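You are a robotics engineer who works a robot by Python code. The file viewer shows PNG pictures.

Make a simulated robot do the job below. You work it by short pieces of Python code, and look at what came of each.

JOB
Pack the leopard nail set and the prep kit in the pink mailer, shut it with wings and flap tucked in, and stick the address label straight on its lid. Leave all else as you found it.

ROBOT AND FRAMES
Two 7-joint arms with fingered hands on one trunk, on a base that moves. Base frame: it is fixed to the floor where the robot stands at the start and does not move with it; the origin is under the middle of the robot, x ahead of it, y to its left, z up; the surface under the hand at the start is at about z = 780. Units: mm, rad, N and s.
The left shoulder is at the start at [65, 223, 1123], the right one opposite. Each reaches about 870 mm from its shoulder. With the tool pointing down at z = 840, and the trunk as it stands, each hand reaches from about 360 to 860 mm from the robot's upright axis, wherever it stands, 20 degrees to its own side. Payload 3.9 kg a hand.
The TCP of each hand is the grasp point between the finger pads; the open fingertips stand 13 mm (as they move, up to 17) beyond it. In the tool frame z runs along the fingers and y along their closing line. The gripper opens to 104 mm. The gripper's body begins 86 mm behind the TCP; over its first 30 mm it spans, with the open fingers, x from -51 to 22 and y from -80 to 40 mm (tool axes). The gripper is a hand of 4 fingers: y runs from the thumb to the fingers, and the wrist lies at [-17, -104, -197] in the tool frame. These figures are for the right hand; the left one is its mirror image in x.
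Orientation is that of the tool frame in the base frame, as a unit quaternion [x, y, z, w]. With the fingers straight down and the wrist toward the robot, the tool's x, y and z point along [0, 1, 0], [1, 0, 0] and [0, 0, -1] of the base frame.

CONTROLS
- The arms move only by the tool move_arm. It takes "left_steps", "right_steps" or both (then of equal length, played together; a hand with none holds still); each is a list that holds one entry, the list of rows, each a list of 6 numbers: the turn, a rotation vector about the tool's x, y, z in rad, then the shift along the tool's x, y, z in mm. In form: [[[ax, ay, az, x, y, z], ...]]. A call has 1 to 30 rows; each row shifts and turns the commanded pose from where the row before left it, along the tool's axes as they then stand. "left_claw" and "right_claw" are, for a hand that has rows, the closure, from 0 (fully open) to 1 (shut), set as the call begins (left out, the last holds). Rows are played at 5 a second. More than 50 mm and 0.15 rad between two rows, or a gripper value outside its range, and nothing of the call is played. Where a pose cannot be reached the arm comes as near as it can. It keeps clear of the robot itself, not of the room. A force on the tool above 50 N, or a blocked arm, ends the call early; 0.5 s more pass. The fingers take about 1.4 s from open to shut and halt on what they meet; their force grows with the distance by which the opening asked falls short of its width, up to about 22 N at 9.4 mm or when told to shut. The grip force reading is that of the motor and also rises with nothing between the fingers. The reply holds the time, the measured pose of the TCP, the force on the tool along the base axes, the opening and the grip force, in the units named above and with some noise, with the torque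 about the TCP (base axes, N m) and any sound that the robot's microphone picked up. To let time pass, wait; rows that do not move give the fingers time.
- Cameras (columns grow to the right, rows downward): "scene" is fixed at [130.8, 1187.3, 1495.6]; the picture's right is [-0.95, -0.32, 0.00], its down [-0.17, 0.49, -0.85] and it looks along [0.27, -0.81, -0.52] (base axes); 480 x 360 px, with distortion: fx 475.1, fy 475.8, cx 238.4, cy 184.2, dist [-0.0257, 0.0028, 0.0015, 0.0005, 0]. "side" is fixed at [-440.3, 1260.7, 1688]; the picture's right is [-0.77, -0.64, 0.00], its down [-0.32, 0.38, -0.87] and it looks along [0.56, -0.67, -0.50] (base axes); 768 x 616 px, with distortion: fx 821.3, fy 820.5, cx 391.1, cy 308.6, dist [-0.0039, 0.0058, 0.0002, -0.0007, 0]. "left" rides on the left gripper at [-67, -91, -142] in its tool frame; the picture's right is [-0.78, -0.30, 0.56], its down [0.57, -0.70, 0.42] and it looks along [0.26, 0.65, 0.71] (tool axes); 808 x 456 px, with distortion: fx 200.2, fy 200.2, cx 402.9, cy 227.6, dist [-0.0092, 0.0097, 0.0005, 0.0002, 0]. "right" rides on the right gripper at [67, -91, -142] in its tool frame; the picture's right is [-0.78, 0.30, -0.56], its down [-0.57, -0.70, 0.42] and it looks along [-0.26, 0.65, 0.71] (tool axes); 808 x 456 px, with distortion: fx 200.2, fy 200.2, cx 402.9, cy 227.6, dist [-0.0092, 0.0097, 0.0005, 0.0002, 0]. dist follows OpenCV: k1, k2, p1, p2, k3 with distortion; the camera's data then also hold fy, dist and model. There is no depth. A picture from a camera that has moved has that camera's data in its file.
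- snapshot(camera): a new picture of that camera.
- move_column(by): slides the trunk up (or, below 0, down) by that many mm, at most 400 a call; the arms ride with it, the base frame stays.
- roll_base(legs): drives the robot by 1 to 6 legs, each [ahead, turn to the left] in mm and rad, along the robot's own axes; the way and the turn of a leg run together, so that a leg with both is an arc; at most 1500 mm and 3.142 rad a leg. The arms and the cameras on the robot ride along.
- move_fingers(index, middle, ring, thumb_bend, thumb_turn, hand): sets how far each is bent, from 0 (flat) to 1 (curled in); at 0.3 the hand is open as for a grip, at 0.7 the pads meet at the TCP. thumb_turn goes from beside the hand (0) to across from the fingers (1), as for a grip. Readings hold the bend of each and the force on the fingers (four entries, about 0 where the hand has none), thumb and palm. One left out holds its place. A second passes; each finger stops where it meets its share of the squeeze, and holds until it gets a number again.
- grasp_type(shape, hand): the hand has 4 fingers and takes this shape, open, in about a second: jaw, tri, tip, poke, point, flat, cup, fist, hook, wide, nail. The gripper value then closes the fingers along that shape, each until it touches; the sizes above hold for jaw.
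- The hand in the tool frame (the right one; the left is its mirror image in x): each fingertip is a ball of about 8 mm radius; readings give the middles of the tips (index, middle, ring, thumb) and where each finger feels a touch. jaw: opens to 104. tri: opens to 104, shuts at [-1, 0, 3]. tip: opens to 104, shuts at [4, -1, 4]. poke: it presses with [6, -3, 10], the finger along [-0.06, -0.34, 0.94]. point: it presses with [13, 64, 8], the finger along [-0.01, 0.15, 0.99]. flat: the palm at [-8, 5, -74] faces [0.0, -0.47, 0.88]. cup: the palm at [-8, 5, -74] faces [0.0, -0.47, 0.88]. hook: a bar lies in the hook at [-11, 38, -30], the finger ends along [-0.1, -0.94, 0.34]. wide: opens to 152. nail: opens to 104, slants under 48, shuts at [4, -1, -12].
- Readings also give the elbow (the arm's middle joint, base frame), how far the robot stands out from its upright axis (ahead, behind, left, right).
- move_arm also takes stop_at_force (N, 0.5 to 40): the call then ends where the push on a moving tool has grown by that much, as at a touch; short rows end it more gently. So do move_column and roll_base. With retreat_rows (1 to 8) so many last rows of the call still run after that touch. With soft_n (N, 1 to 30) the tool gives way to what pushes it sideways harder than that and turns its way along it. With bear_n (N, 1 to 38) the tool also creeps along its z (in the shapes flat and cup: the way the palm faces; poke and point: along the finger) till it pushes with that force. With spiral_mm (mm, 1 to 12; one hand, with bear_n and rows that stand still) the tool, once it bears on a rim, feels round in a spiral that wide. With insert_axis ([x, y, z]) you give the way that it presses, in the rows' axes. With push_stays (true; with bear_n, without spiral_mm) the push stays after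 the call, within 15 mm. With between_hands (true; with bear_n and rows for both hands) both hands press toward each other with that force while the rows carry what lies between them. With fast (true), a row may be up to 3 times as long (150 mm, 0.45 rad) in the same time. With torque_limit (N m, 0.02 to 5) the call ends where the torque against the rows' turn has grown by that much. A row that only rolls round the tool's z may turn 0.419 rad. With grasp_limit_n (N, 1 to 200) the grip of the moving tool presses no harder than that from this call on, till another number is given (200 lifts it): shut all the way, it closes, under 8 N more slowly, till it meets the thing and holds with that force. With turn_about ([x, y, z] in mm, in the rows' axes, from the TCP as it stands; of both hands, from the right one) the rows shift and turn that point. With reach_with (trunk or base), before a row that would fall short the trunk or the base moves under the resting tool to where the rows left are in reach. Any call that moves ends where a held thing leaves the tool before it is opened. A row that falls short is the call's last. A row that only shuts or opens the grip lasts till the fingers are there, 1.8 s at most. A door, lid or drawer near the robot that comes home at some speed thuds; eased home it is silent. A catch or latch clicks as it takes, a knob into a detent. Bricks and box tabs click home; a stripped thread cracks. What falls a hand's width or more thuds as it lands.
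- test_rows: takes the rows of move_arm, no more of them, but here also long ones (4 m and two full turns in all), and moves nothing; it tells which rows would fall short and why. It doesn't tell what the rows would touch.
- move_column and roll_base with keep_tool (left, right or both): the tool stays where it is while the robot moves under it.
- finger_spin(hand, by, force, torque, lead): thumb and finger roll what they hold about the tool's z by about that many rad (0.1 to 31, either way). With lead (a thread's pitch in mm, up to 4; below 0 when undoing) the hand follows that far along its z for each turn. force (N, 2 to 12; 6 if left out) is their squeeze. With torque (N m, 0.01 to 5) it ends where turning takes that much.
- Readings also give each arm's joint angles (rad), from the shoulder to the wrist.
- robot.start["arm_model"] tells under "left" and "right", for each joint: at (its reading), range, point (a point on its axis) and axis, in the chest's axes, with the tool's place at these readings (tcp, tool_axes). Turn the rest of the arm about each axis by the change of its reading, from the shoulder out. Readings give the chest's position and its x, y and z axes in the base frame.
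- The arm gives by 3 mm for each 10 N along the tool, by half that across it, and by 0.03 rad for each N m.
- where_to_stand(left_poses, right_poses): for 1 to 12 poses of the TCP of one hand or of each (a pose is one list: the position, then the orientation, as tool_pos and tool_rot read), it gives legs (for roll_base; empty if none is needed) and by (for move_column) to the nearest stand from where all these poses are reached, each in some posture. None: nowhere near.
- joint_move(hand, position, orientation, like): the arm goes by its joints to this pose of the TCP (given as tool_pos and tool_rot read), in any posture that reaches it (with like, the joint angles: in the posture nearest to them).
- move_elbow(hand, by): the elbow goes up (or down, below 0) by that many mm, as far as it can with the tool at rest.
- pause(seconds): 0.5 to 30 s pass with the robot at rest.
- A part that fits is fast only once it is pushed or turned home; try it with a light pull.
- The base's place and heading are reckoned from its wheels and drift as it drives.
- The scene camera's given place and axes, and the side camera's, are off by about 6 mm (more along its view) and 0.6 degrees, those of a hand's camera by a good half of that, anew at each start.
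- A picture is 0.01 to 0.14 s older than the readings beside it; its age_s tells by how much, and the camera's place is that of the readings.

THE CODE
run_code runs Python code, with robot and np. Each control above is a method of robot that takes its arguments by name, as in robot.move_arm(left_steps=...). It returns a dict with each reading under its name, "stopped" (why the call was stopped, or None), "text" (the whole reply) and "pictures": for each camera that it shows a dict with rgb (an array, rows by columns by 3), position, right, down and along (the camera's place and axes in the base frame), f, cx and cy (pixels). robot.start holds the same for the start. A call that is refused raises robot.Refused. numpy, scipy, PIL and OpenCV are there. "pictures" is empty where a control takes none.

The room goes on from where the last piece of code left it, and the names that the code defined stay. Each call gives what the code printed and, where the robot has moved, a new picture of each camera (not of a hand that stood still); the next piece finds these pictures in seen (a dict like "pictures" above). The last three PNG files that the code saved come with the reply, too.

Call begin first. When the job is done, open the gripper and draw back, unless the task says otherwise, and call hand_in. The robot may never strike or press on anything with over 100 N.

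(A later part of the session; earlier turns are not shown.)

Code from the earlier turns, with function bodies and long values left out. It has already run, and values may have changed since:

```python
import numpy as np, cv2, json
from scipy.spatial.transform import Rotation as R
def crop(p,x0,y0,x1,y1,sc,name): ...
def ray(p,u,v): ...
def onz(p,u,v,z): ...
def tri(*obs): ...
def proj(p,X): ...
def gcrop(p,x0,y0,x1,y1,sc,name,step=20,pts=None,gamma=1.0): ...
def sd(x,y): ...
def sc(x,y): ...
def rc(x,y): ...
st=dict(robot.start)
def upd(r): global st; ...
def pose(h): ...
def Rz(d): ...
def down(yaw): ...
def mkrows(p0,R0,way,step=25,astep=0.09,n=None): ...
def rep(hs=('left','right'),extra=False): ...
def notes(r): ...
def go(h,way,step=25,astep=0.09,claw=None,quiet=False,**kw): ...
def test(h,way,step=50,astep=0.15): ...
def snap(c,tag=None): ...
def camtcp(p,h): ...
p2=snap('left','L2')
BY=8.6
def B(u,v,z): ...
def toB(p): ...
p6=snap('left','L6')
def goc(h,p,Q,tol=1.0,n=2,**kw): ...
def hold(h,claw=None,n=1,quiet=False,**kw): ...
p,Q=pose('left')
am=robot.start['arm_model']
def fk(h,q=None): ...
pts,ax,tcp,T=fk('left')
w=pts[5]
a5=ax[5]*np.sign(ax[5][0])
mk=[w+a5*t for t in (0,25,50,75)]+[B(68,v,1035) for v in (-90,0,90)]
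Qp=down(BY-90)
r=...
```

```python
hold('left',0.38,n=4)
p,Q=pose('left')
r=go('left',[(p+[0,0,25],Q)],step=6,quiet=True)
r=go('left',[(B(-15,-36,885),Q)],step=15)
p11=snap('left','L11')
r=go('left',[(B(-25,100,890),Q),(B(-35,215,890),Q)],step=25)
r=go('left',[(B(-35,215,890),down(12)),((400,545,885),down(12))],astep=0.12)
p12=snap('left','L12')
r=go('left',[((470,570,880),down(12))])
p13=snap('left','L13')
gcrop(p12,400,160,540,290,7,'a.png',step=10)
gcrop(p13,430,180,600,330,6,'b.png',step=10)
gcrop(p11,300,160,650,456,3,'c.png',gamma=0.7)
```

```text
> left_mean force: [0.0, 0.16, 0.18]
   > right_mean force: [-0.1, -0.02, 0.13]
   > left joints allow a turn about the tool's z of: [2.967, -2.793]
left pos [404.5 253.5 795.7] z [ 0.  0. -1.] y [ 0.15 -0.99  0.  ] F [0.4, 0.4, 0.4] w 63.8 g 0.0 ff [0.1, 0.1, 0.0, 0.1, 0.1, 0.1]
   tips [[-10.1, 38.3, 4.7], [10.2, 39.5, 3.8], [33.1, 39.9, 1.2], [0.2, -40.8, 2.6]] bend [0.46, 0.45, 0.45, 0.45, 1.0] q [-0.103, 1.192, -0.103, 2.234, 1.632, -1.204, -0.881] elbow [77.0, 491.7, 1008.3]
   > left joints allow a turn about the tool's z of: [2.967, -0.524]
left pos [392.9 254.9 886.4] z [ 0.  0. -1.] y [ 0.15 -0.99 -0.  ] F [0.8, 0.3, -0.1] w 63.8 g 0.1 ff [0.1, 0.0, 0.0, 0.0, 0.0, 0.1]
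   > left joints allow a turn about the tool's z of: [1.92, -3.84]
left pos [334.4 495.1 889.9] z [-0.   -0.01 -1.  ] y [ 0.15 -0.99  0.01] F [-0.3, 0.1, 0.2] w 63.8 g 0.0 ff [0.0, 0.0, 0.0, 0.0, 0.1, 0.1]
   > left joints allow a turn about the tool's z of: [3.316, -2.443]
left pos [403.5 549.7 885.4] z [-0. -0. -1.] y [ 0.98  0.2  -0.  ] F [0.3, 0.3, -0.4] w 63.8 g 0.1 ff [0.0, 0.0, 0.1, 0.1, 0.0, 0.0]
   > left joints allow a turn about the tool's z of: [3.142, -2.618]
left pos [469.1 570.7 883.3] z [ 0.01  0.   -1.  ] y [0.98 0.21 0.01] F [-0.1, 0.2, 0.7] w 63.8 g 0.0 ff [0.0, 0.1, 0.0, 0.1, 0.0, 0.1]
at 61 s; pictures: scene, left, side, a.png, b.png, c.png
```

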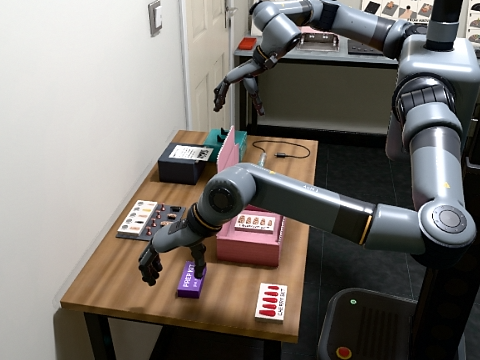

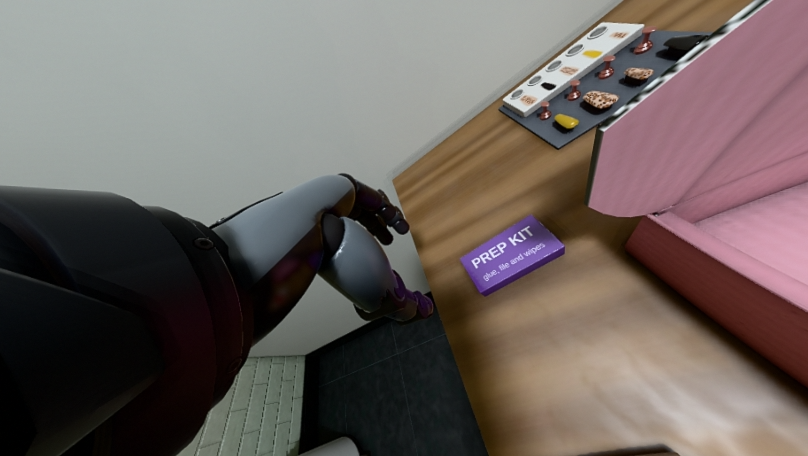

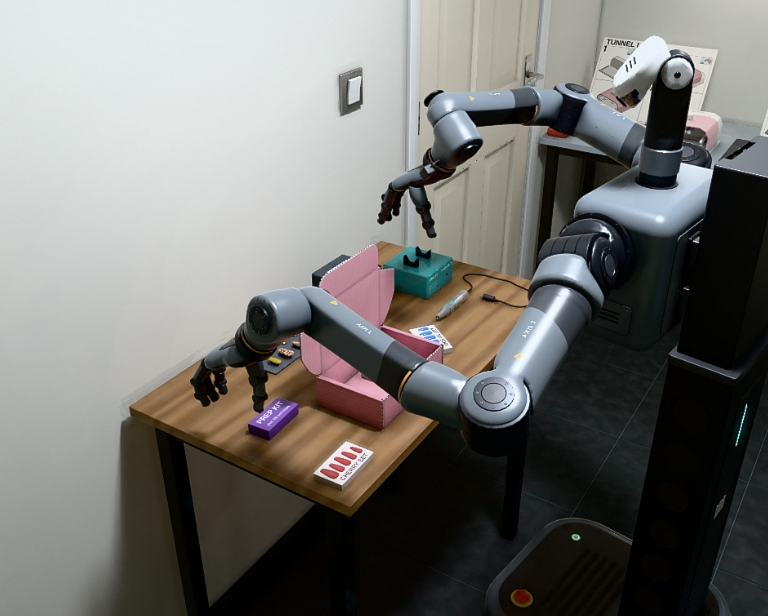

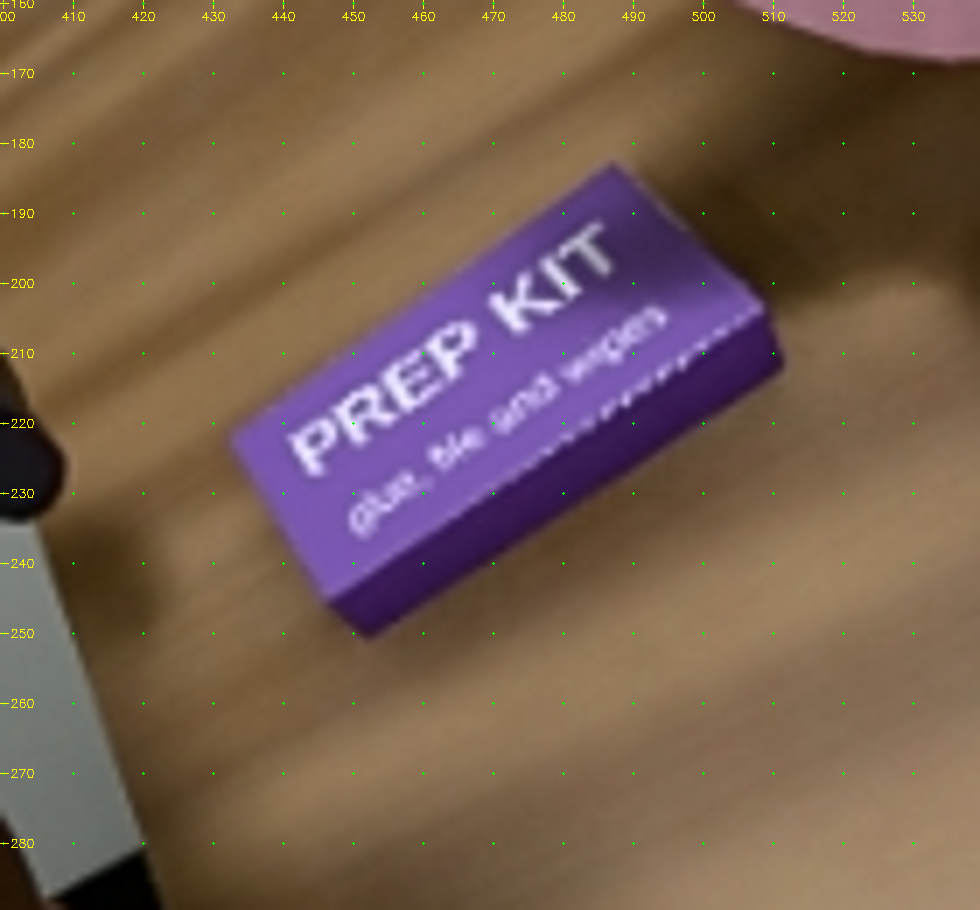

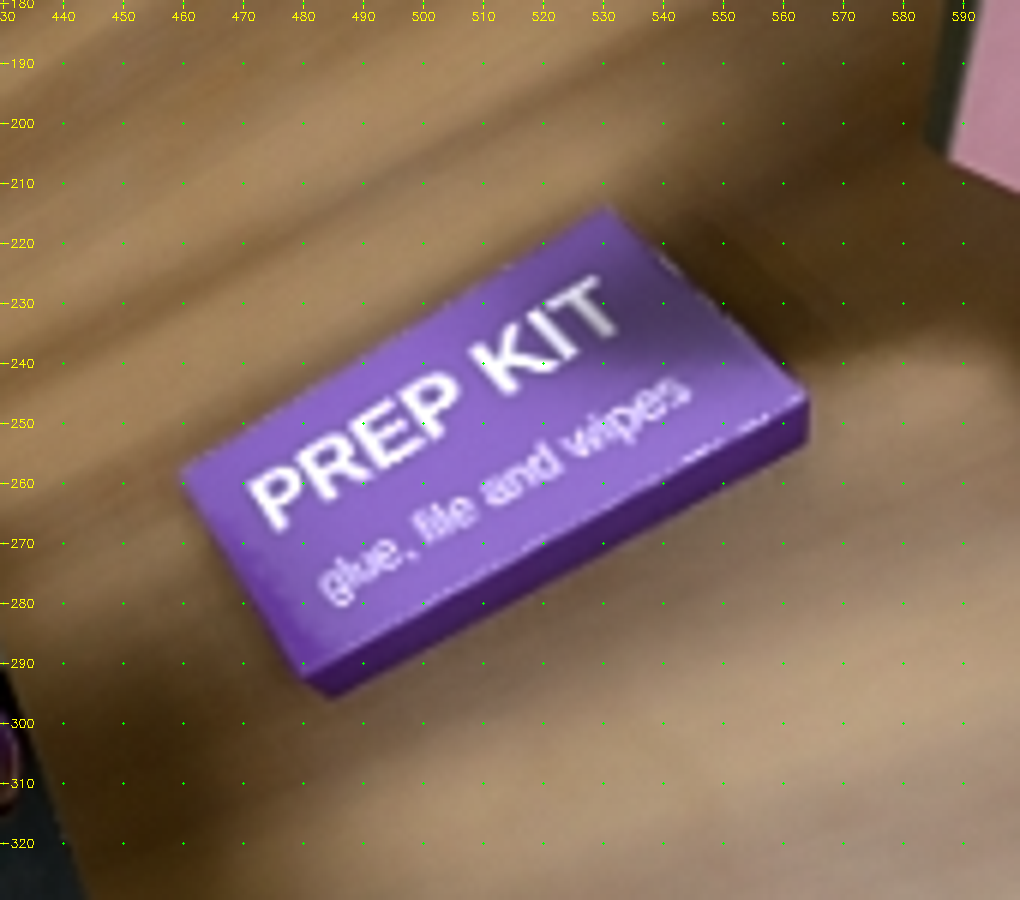

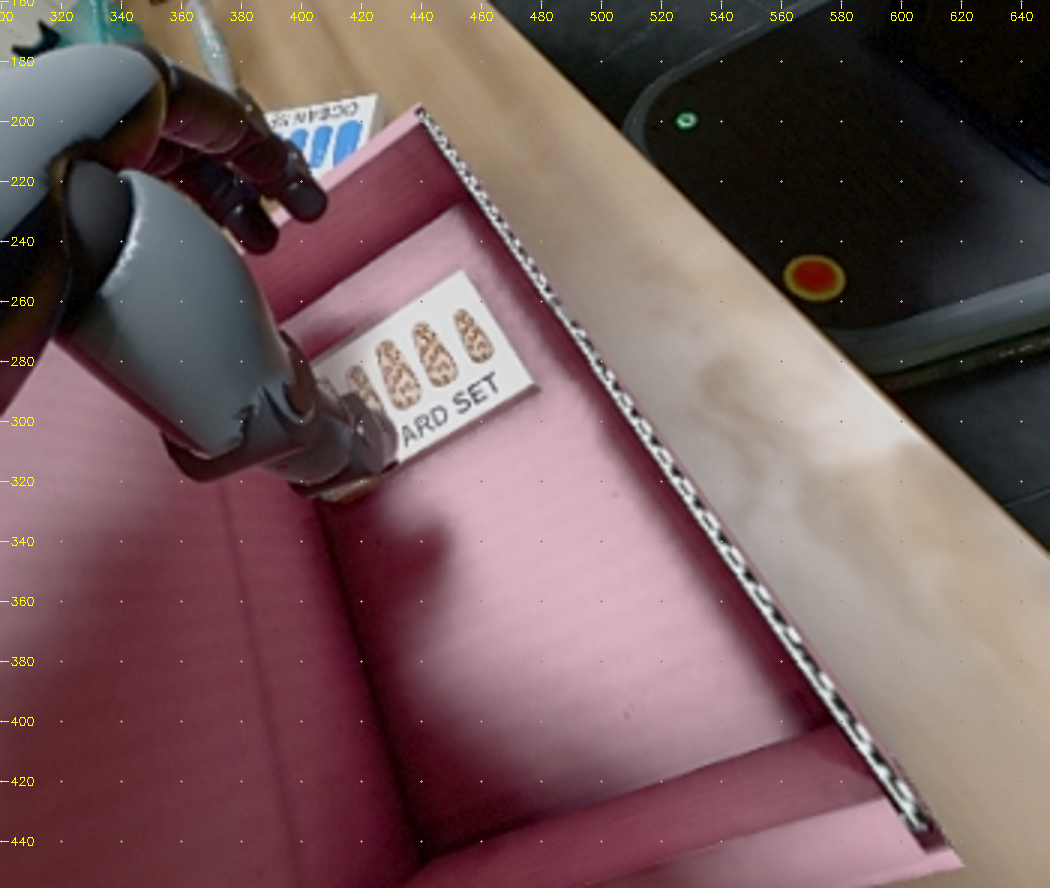

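```python
k=[tri((p12,487,182.5),(p13,530.3,213.3)),tri((p12,509,203.8),(p13,564,245.3)),tri((p12,446,245.3),(p13,479.7,292.5)),tri((p12,432.3,221.7),(p13,459,258.3))]
for x in k: print(x)
kit=np.mean([x[0] for x in k],0);print(kit)
d=(k[0][0]-k[3][0])+(k[1][0]-k[2][0]);ky=np.degrees(np.arctan2(d[0],-d[1]));print(ky)
print('box FR',toB(onz(p11,439.5,194,842)),'FL',toB(onz(p11,621,448,842)))
print('leo',toB(onz(p11,453.3,249.5,793)),toB(onz(p11,479,289,793)))
print('floor FR',toB(onz(p11,456,227,782)),'floor BL',toB(onz(p11,440,446,782)))
print('wing tip',tri((p13,604,128),(p6,602,121)), toB(onz(p13,626.5,247,780)),toB(onz(p6,621,239,780)),toB(onz(p2,600.5,250.5,780)))
kit[2]=0
g=kit+Rz(ky).apply([0,0,0])
goc('left',g+[-5,25,850],down(ky))
goc('left',g+[0,6,828],down(ky),step=10)
```

```text
(array([513.7, 452.5, 799.6]), [0.3, 0.3])
(array([470.6, 443. , 797.1]), [0.5, 0.5])
(array([450. , 530.4, 801.5]), [0.4, 0.4])
(array([493.2, 539.7, 802.4]), [0.6, 0.6])
[481.875 491.4   800.15 ]
13.246006965497315
box FR [ -77.1 -120.8  842. ] FL [-77.  101.4 842. ]
leo [-48.9 -72.6 793. ] [-50.8 -14.  793. ]
floor FR [ -67.1 -106.3  782. ] floor BL [ 61.1  89.4 782. ]
wing tip (array([536.6, 381.3, 845.5]), [0.4, 0.4]) [ 71.2 101.8 780. ] [ 73.5 106.3 780. ] [ 73.2 106.8 780. ]
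   > left joints allow a turn about the tool's z of: [3.316, -2.443]
left pos [475.5 514.9 851.1] z [-0.  0. -1.] y [ 0.97  0.23 -0.  ] F [-0.9, -0.6, -0.3] w 63.8 g 0.1 ff [0.0, 0.0, 0.1, 0.0, 0.0, 0.1]
   > left joints allow a turn about the tool's z of: [3.491, -1.396]
left pos [481.5 496.8 828. ] z [-0. -0. -1.] y [ 0.97  0.23 -0.  ] F [0.5, -0.4, -0.1] w 63.8 g 0.0 ff [0.1, 0.1, 0.0, 0.0, 0.0, 0.0]
at 66 s; pictures: scene, left, side
```

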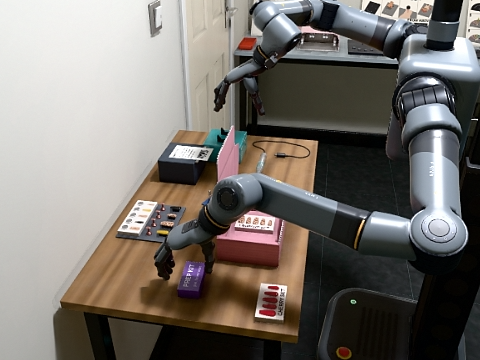

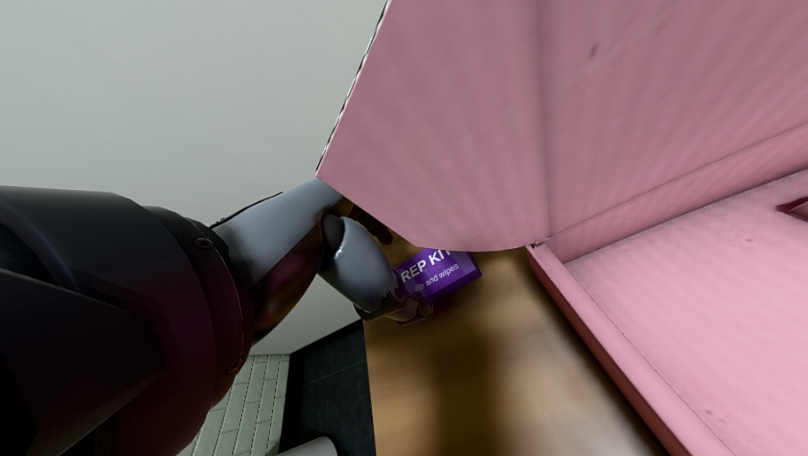

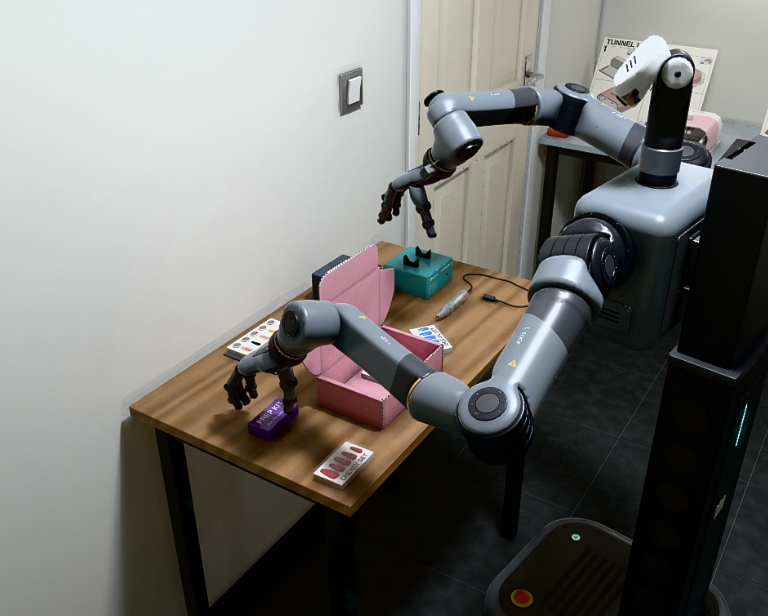

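```python
r=go('left',[(g+[0,6,796],down(ky))],step=5,stop_at_force=3)
if not r['stopped']:
    hold('left',1.0,grasp_limit_n=8,quiet=True)
    hold('left',n=3)
```

```text
> left joints allow a turn about the tool's z of: [3.491, -1.571]
left pos [481.1 498.5 797. ] z [ 0.01  0.   -1.  ] y [0.97 0.23 0.01] F [-0.8, -0.4, 0.6] w 63.8 g 0.1 ff [0.1, 0.1, 0.0, 0.0, 0.0, 0.1]
   > left_mean force: [-0.19, 0.14, -0.02]
   > left_touch: [[-9.4, 19.4, 4.1], [11.1, 19.9, 3.4], [32.0, 18.7, 0.5], [0.1, -25.0, 2.7]]
   > right_mean force: [-0.18, -0.24, 0.43]
   > left joints allow a turn about the tool's z of: [3.491, -1.571]
left pos [481.2 498.4 797.3] z [ 0.01  0.   -1.  ] y [0.97 0.23 0.01] F [0.4, 0.6, 0.5] w 39.7 g 8.5 ff [4.5, 1.5, 1.6, 0.1, 7.5, 0.0]
   tips [[-8.7, 25.6, 4.7], [10.4, 25.5, 3.0], [31.5, 25.6, 0.6], [0.1, -30.6, 2.8]] bend [0.57, 0.56, 0.56, 0.55, 1.0] q [-0.339, 1.066, 0.134, 1.993, 0.747, -0.986, 0.534] elbow [23.2, 475.3, 989.9]
at 70 s; pictures: scene, left, side
```

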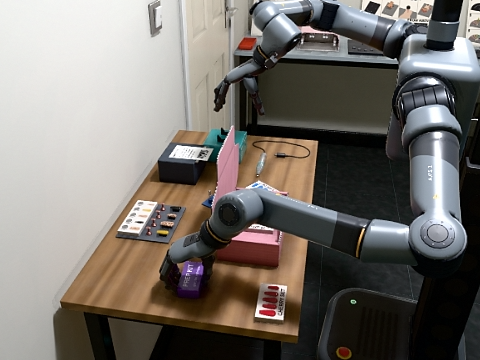

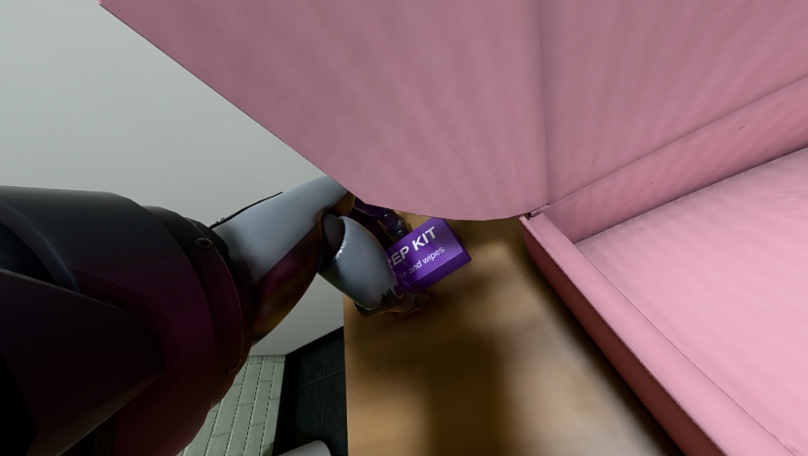

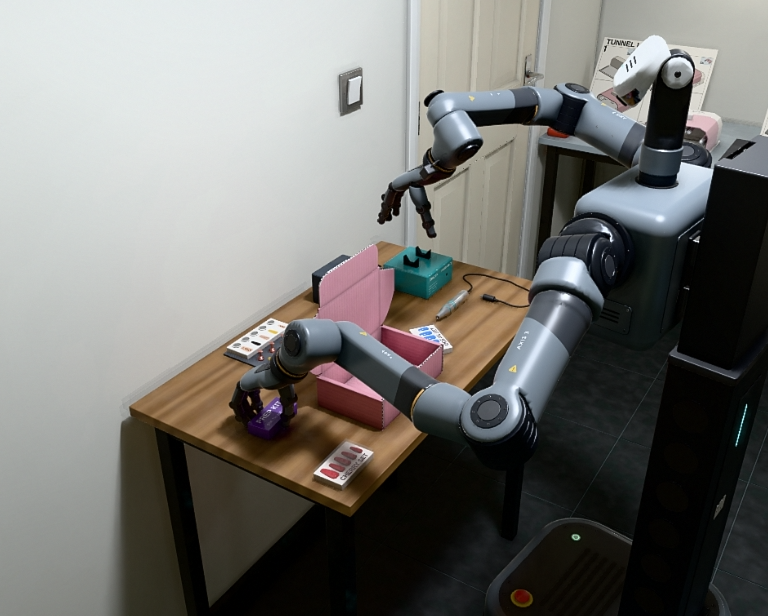

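```python
p,Q=pose('left')
r=go('left',[(p+[0,0,12],Q),(p+[-15,25,25],Q)],step=6,quiet=True)
r=go('left',[(p+[-60,30,70],Q),(B(-35,215,890),Q)],step=20,quiet=True)
r=go('left',[(B(-35,215,890),Qp)],astep=0.1,quiet=True)
r=go('left',[(B(-25,100,885),Qp),(B(-15,36,880),Qp)],step=20,quiet=True)
goc('left',B(-6,36,865),Qp)
r=go('left',[(B(-5,36,820),Qp)],step=8,stop_at_force=3)
print(toB(pose('left')[0]))
```

```text
> left_touch: [[-9.2, 19.6, 4.5], [10.8, 20.2, 3.1], [31.6, 19.4, 0.1], [0.1, -24.5, 2.9]]
   > left joints allow a turn about the tool's z of: [2.618, -0.873]
left pos [390.2 327.1 866.3] z [ 0. -0. -1.] y [ 0.15 -0.99  0.  ] F [0.0, 0.1, -1.3] w 39.4 g 8.1 ff [4.6, 1.9, 1.0, 0.0, 7.5, 0.1]
   > left_touch: [[-8.8, 19.7, 3.6], [12.1, 20.0, 3.6], [32.2, 18.7, 0.0], [0.3, -25.6, 3.6]]
   > left joints allow a turn about the tool's z of: [2.618, -1.222]
left pos [392.7 325.1 819.5] z [ 0.   -0.01 -1.  ] y [ 0.15 -0.99  0.01] F [-0.4, 0.1, -0.3] w 39.4 g 8.1 ff [4.6, 1.9, 1.1, 0.0, 7.5, 0.1]
[ -4.9  35.  819.5]
at 84 s; pictures: scene, left, side
```

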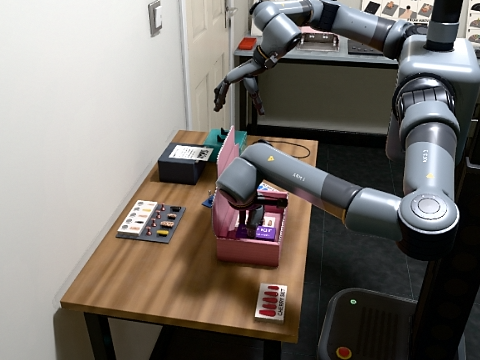

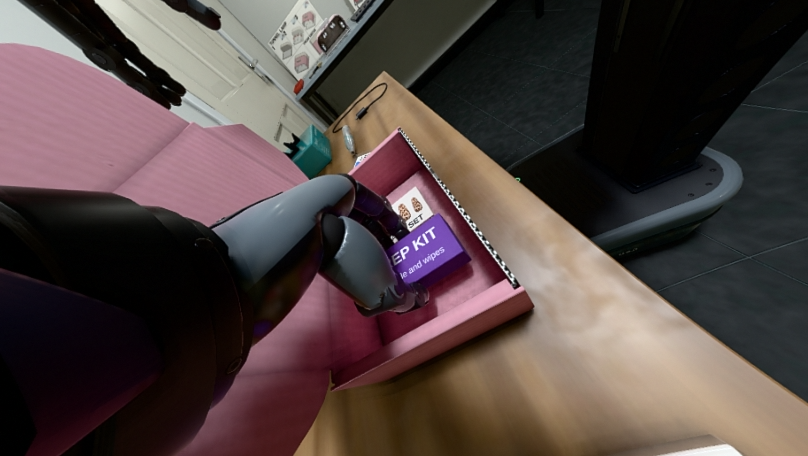

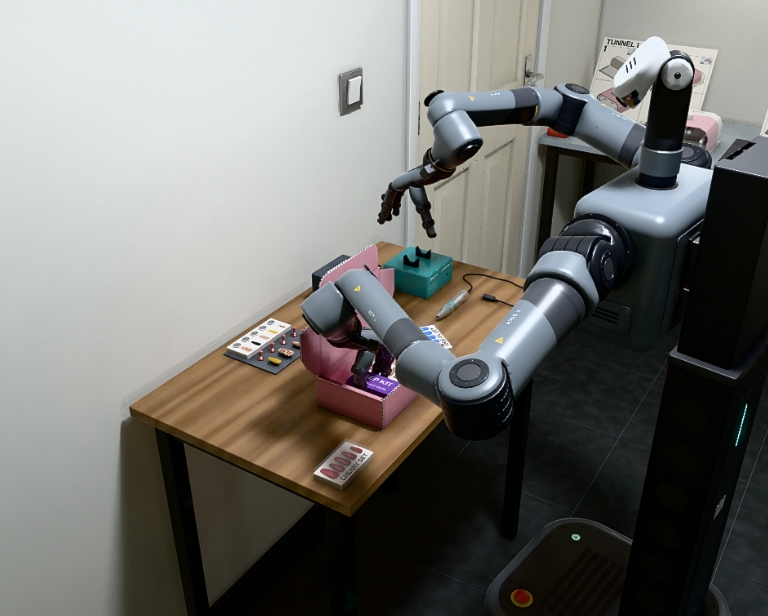

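```python
r=go('left',[(B(5,36,812),Qp)],step=3,stop_at_force=3)
p,Q=pose('left');print(toB(p))
r=go('left',[([p[0],p[1],796],Qp)],step=2,stop_at_force=2.5)
print(toB(pose('left')[0]))
hold('left',0.5,n=4)
p,Q=pose('left')
r=go('left',[(p+[0,0,28],Q)],step=6,quiet=True)
r=go('left',[(B(-15,36,885),Q)],step=15)
p14=snap('left','L14')
gcrop(p14,300,120,650,456,3,'c.png',gamma=0.7)
```

```text
> left_touch: [[-9.4, 21.5, 3.8], [10.8, 20.3, 2.7], [31.8, 20.2, 0.1], [0.4, -24.9, 2.8]]
   > left joints allow a turn about the tool's z of: [2.618, -2.618]
left pos [403.1 328.7 812.4] z [-0.  0. -1.] y [ 0.15 -0.99 -0.  ] F [-0.1, -0.2, 0.2] w 39.9 g 8.1 ff [4.4, 2.1, 1.4, 0.1, 7.6, 0.0]
[  5.9  37.  812.4]
   > left_touch: [[-8.9, 18.7, 4.1], [11.1, 18.8, 2.8], [32.0, 18.2, -0.4], [0.7, -24.4, 3.6]]
   > left joints allow a turn about the tool's z of: [2.618, -2.618]
   > stopped in row 9 (left hand): the force on the tool changed by as much as was asked; the commanded pose now lies on the row's line, as far along as the tool got
left pos [402.2 328.6 798.9] z [-0.  0. -1.] y [ 0.15 -0.99 -0.  ] F [-0.5, -0.3, 0.9] w 40.0 g 8.6 ff [4.5, 2.0, 1.1, 0.0, 7.8, 0.1]
STOPPED stopped in row 9 (left hand): the force on the tool changed by as much as was asked; the commanded pose now lies on the row's line, as far along as the tool got
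[  5.   37.1 798.9]
   > left_mean force: [-0.03, -0.11, 0.42]
   > right_mean force: [-0.06, -0.16, 0.1]
   > left joints allow a turn about the tool's z of: [2.618, -2.618]
left pos [402.3 328.7 798.6] z [-0.  0. -1.] y [ 0.16 -0.99 -0.  ] F [0.4, 0.1, -0.5] w 51.2 g 0.0 ff [0.0, 0.1, 0.1, 0.0, 0.0, 0.0]
   tips [[-9.8, 32.7, 4.8], [11.1, 32.5, 4.2], [31.9, 34.3, 0.8], [0.4, -35.5, 2.9]] bend [0.5, 0.5, 0.5, 0.5, 1.0] q [-0.227, 1.267, 0.065, 2.101, 1.801, -1.248, -1.084] elbow [60.0, 501.9, 1037.3]
   > left joints allow a turn about the tool's z of: [2.618, -0.698]
left pos [381.  324.  884.6] z [-0.  0. -1.] y [ 0.16 -0.99 -0.  ] F [-0.5, 0.7, -0.7] w 51.2 g 0.1 ff [0.0, 0.0, 0.0, 0.0, 0.1, 0.0]
at 93 s; pictures: scene, left, side, c.png
```

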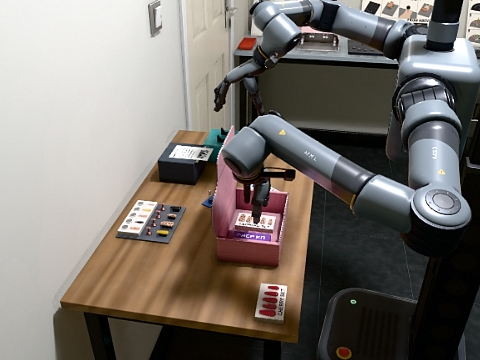

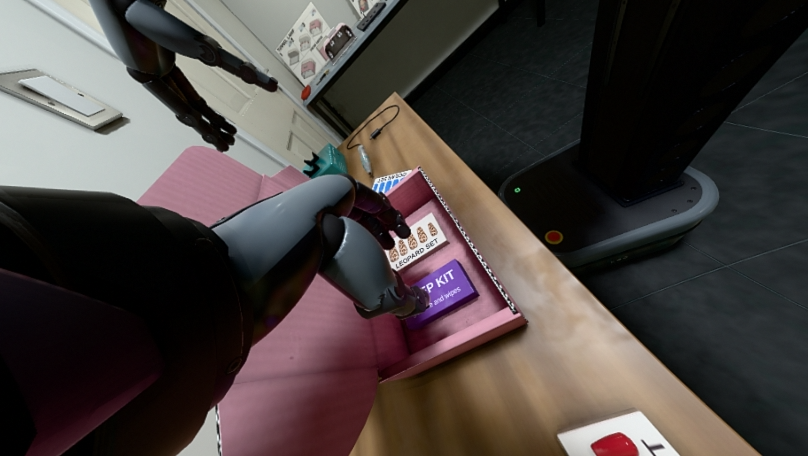

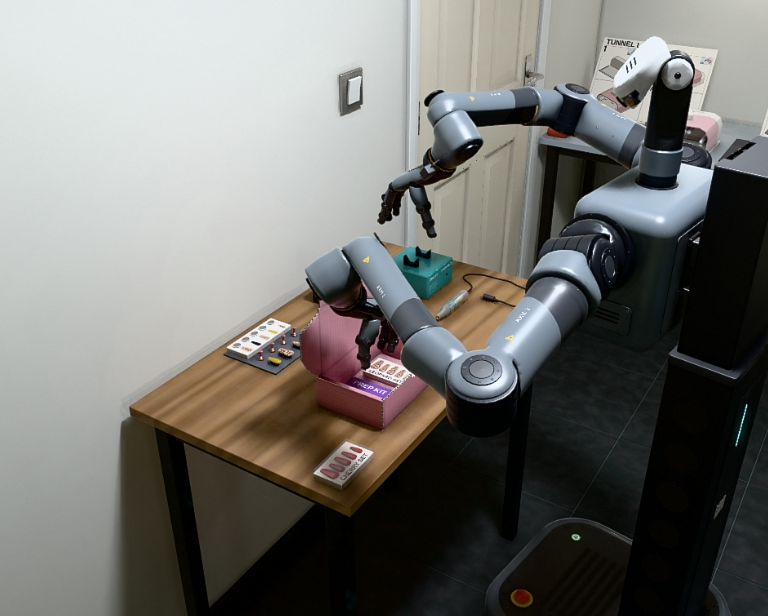

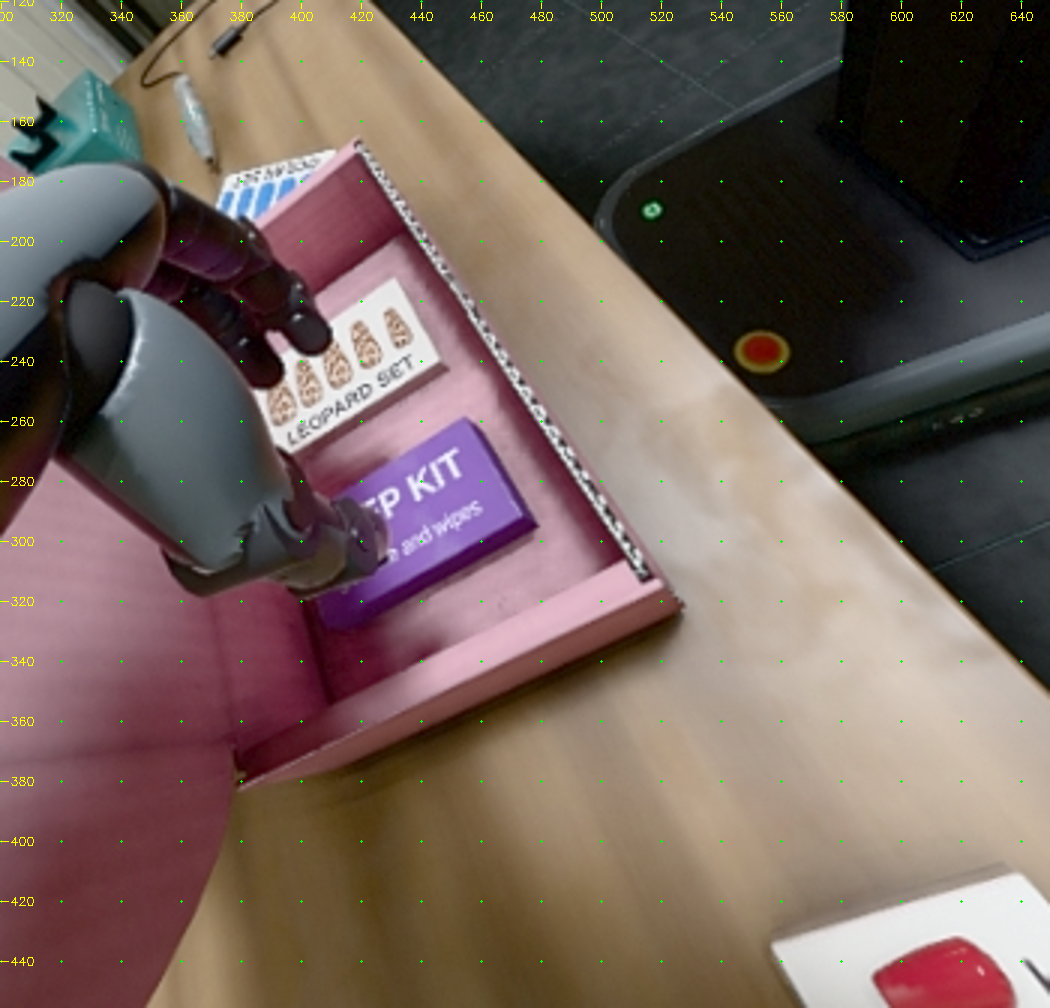

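```python
r=go('left',[(B(-40,120,930),Qp),(B(-50,200,960),Qp)],step=25,quiet=True)
r=go('left',[(B(-50,200,960),down(0)),((400,480,980),down(0))],astep=0.12)
pl=snap('left','L15')
test('right',[((400,100,1017),down(0)),((400,110,980),down(10))])
r=go('right',[((400,90,1017),down(0)),((400,100,980),down(15))])
pr=snap('right','R1')
rep(extra=True)
gcrop(pl,400,0,808,380,3,'a.png')
gcrop(pr,0,0,420,400,3,'b.png')
```

```text
> left joints allow a turn about the tool's z of: [2.269, -2.793]
left pos [399.2 476.9 981.7] z [ 0.  0. -1.] y [ 1. -0.  0.] F [-0.3, 0.3, 0.3] w 51.2 g 0.1 ff [0.0, 0.1, 0.1, 0.0, 0.1, 0.1]
every row is in reach
right fingertips at the last pose, as now bent (base frame): [[457.0, 132.0, 977.0], [462.0, 109.0, 976.0], [465.0, 85.0, 980.0], [341.0, 99.0, 980.0]]
   > right joints allow a turn about the tool's z of: [5.934, -0.873]
right pos [400.5  99.2 980.6] z [ 0.   -0.01 -1.  ] y [ 0.96  0.26 -0.  ] F [-0.7, -0.3, 0.4] w 104.0 g 0.1 ff [0.0, 0.0, 0.0, 0.1, 0.0, 0.0]
left pos [399.3 476.8 981.3] z [ 0.  0. -1.] y [ 1. -0.  0.] F [0.1, -0.7, -0.5] w 51.2 g 0.0 ff [0.0, 0.1, 0.0, 0.0, 0.1, 0.0]
   tips [[-9.8, 32.7, 4.8], [11.1, 32.5, 4.2], [31.9, 34.3, 0.8], [0.4, -35.5, 2.9]] bend [0.5, 0.5, 0.5, 0.5, 1.0] q [-0.712, 1.173, 0.909, 2.311, 1.363, -1.26, 0.26] elbow [-39.2, 490.7, 1062.2]
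right pos [400.5  99.2 980.6] z [ 0.   -0.01 -1.  ] y [ 0.96  0.26 -0.  ] F [-0.7, -0.3, 0.4] w 104.0 g 0.1 ff [0.0, 0.0, 0.0, 0.1, 0.0, 0.0]
   tips [[11.8, 59.1, 3.1], [-11.0, 60.3, 3.7], [-35.1, 59.8, 0.4], [0.6, -59.7, 1.1]] bend [0.3, 0.3, 0.3, 0.3, 0.98] q [1.639, 0.656, -1.185, 2.012, -2.009, 1.529, -1.705] elbow [368.1, -279.4, 1191.8]
at 101 s; pictures: scene, right, left, side, a.png, b.png
```

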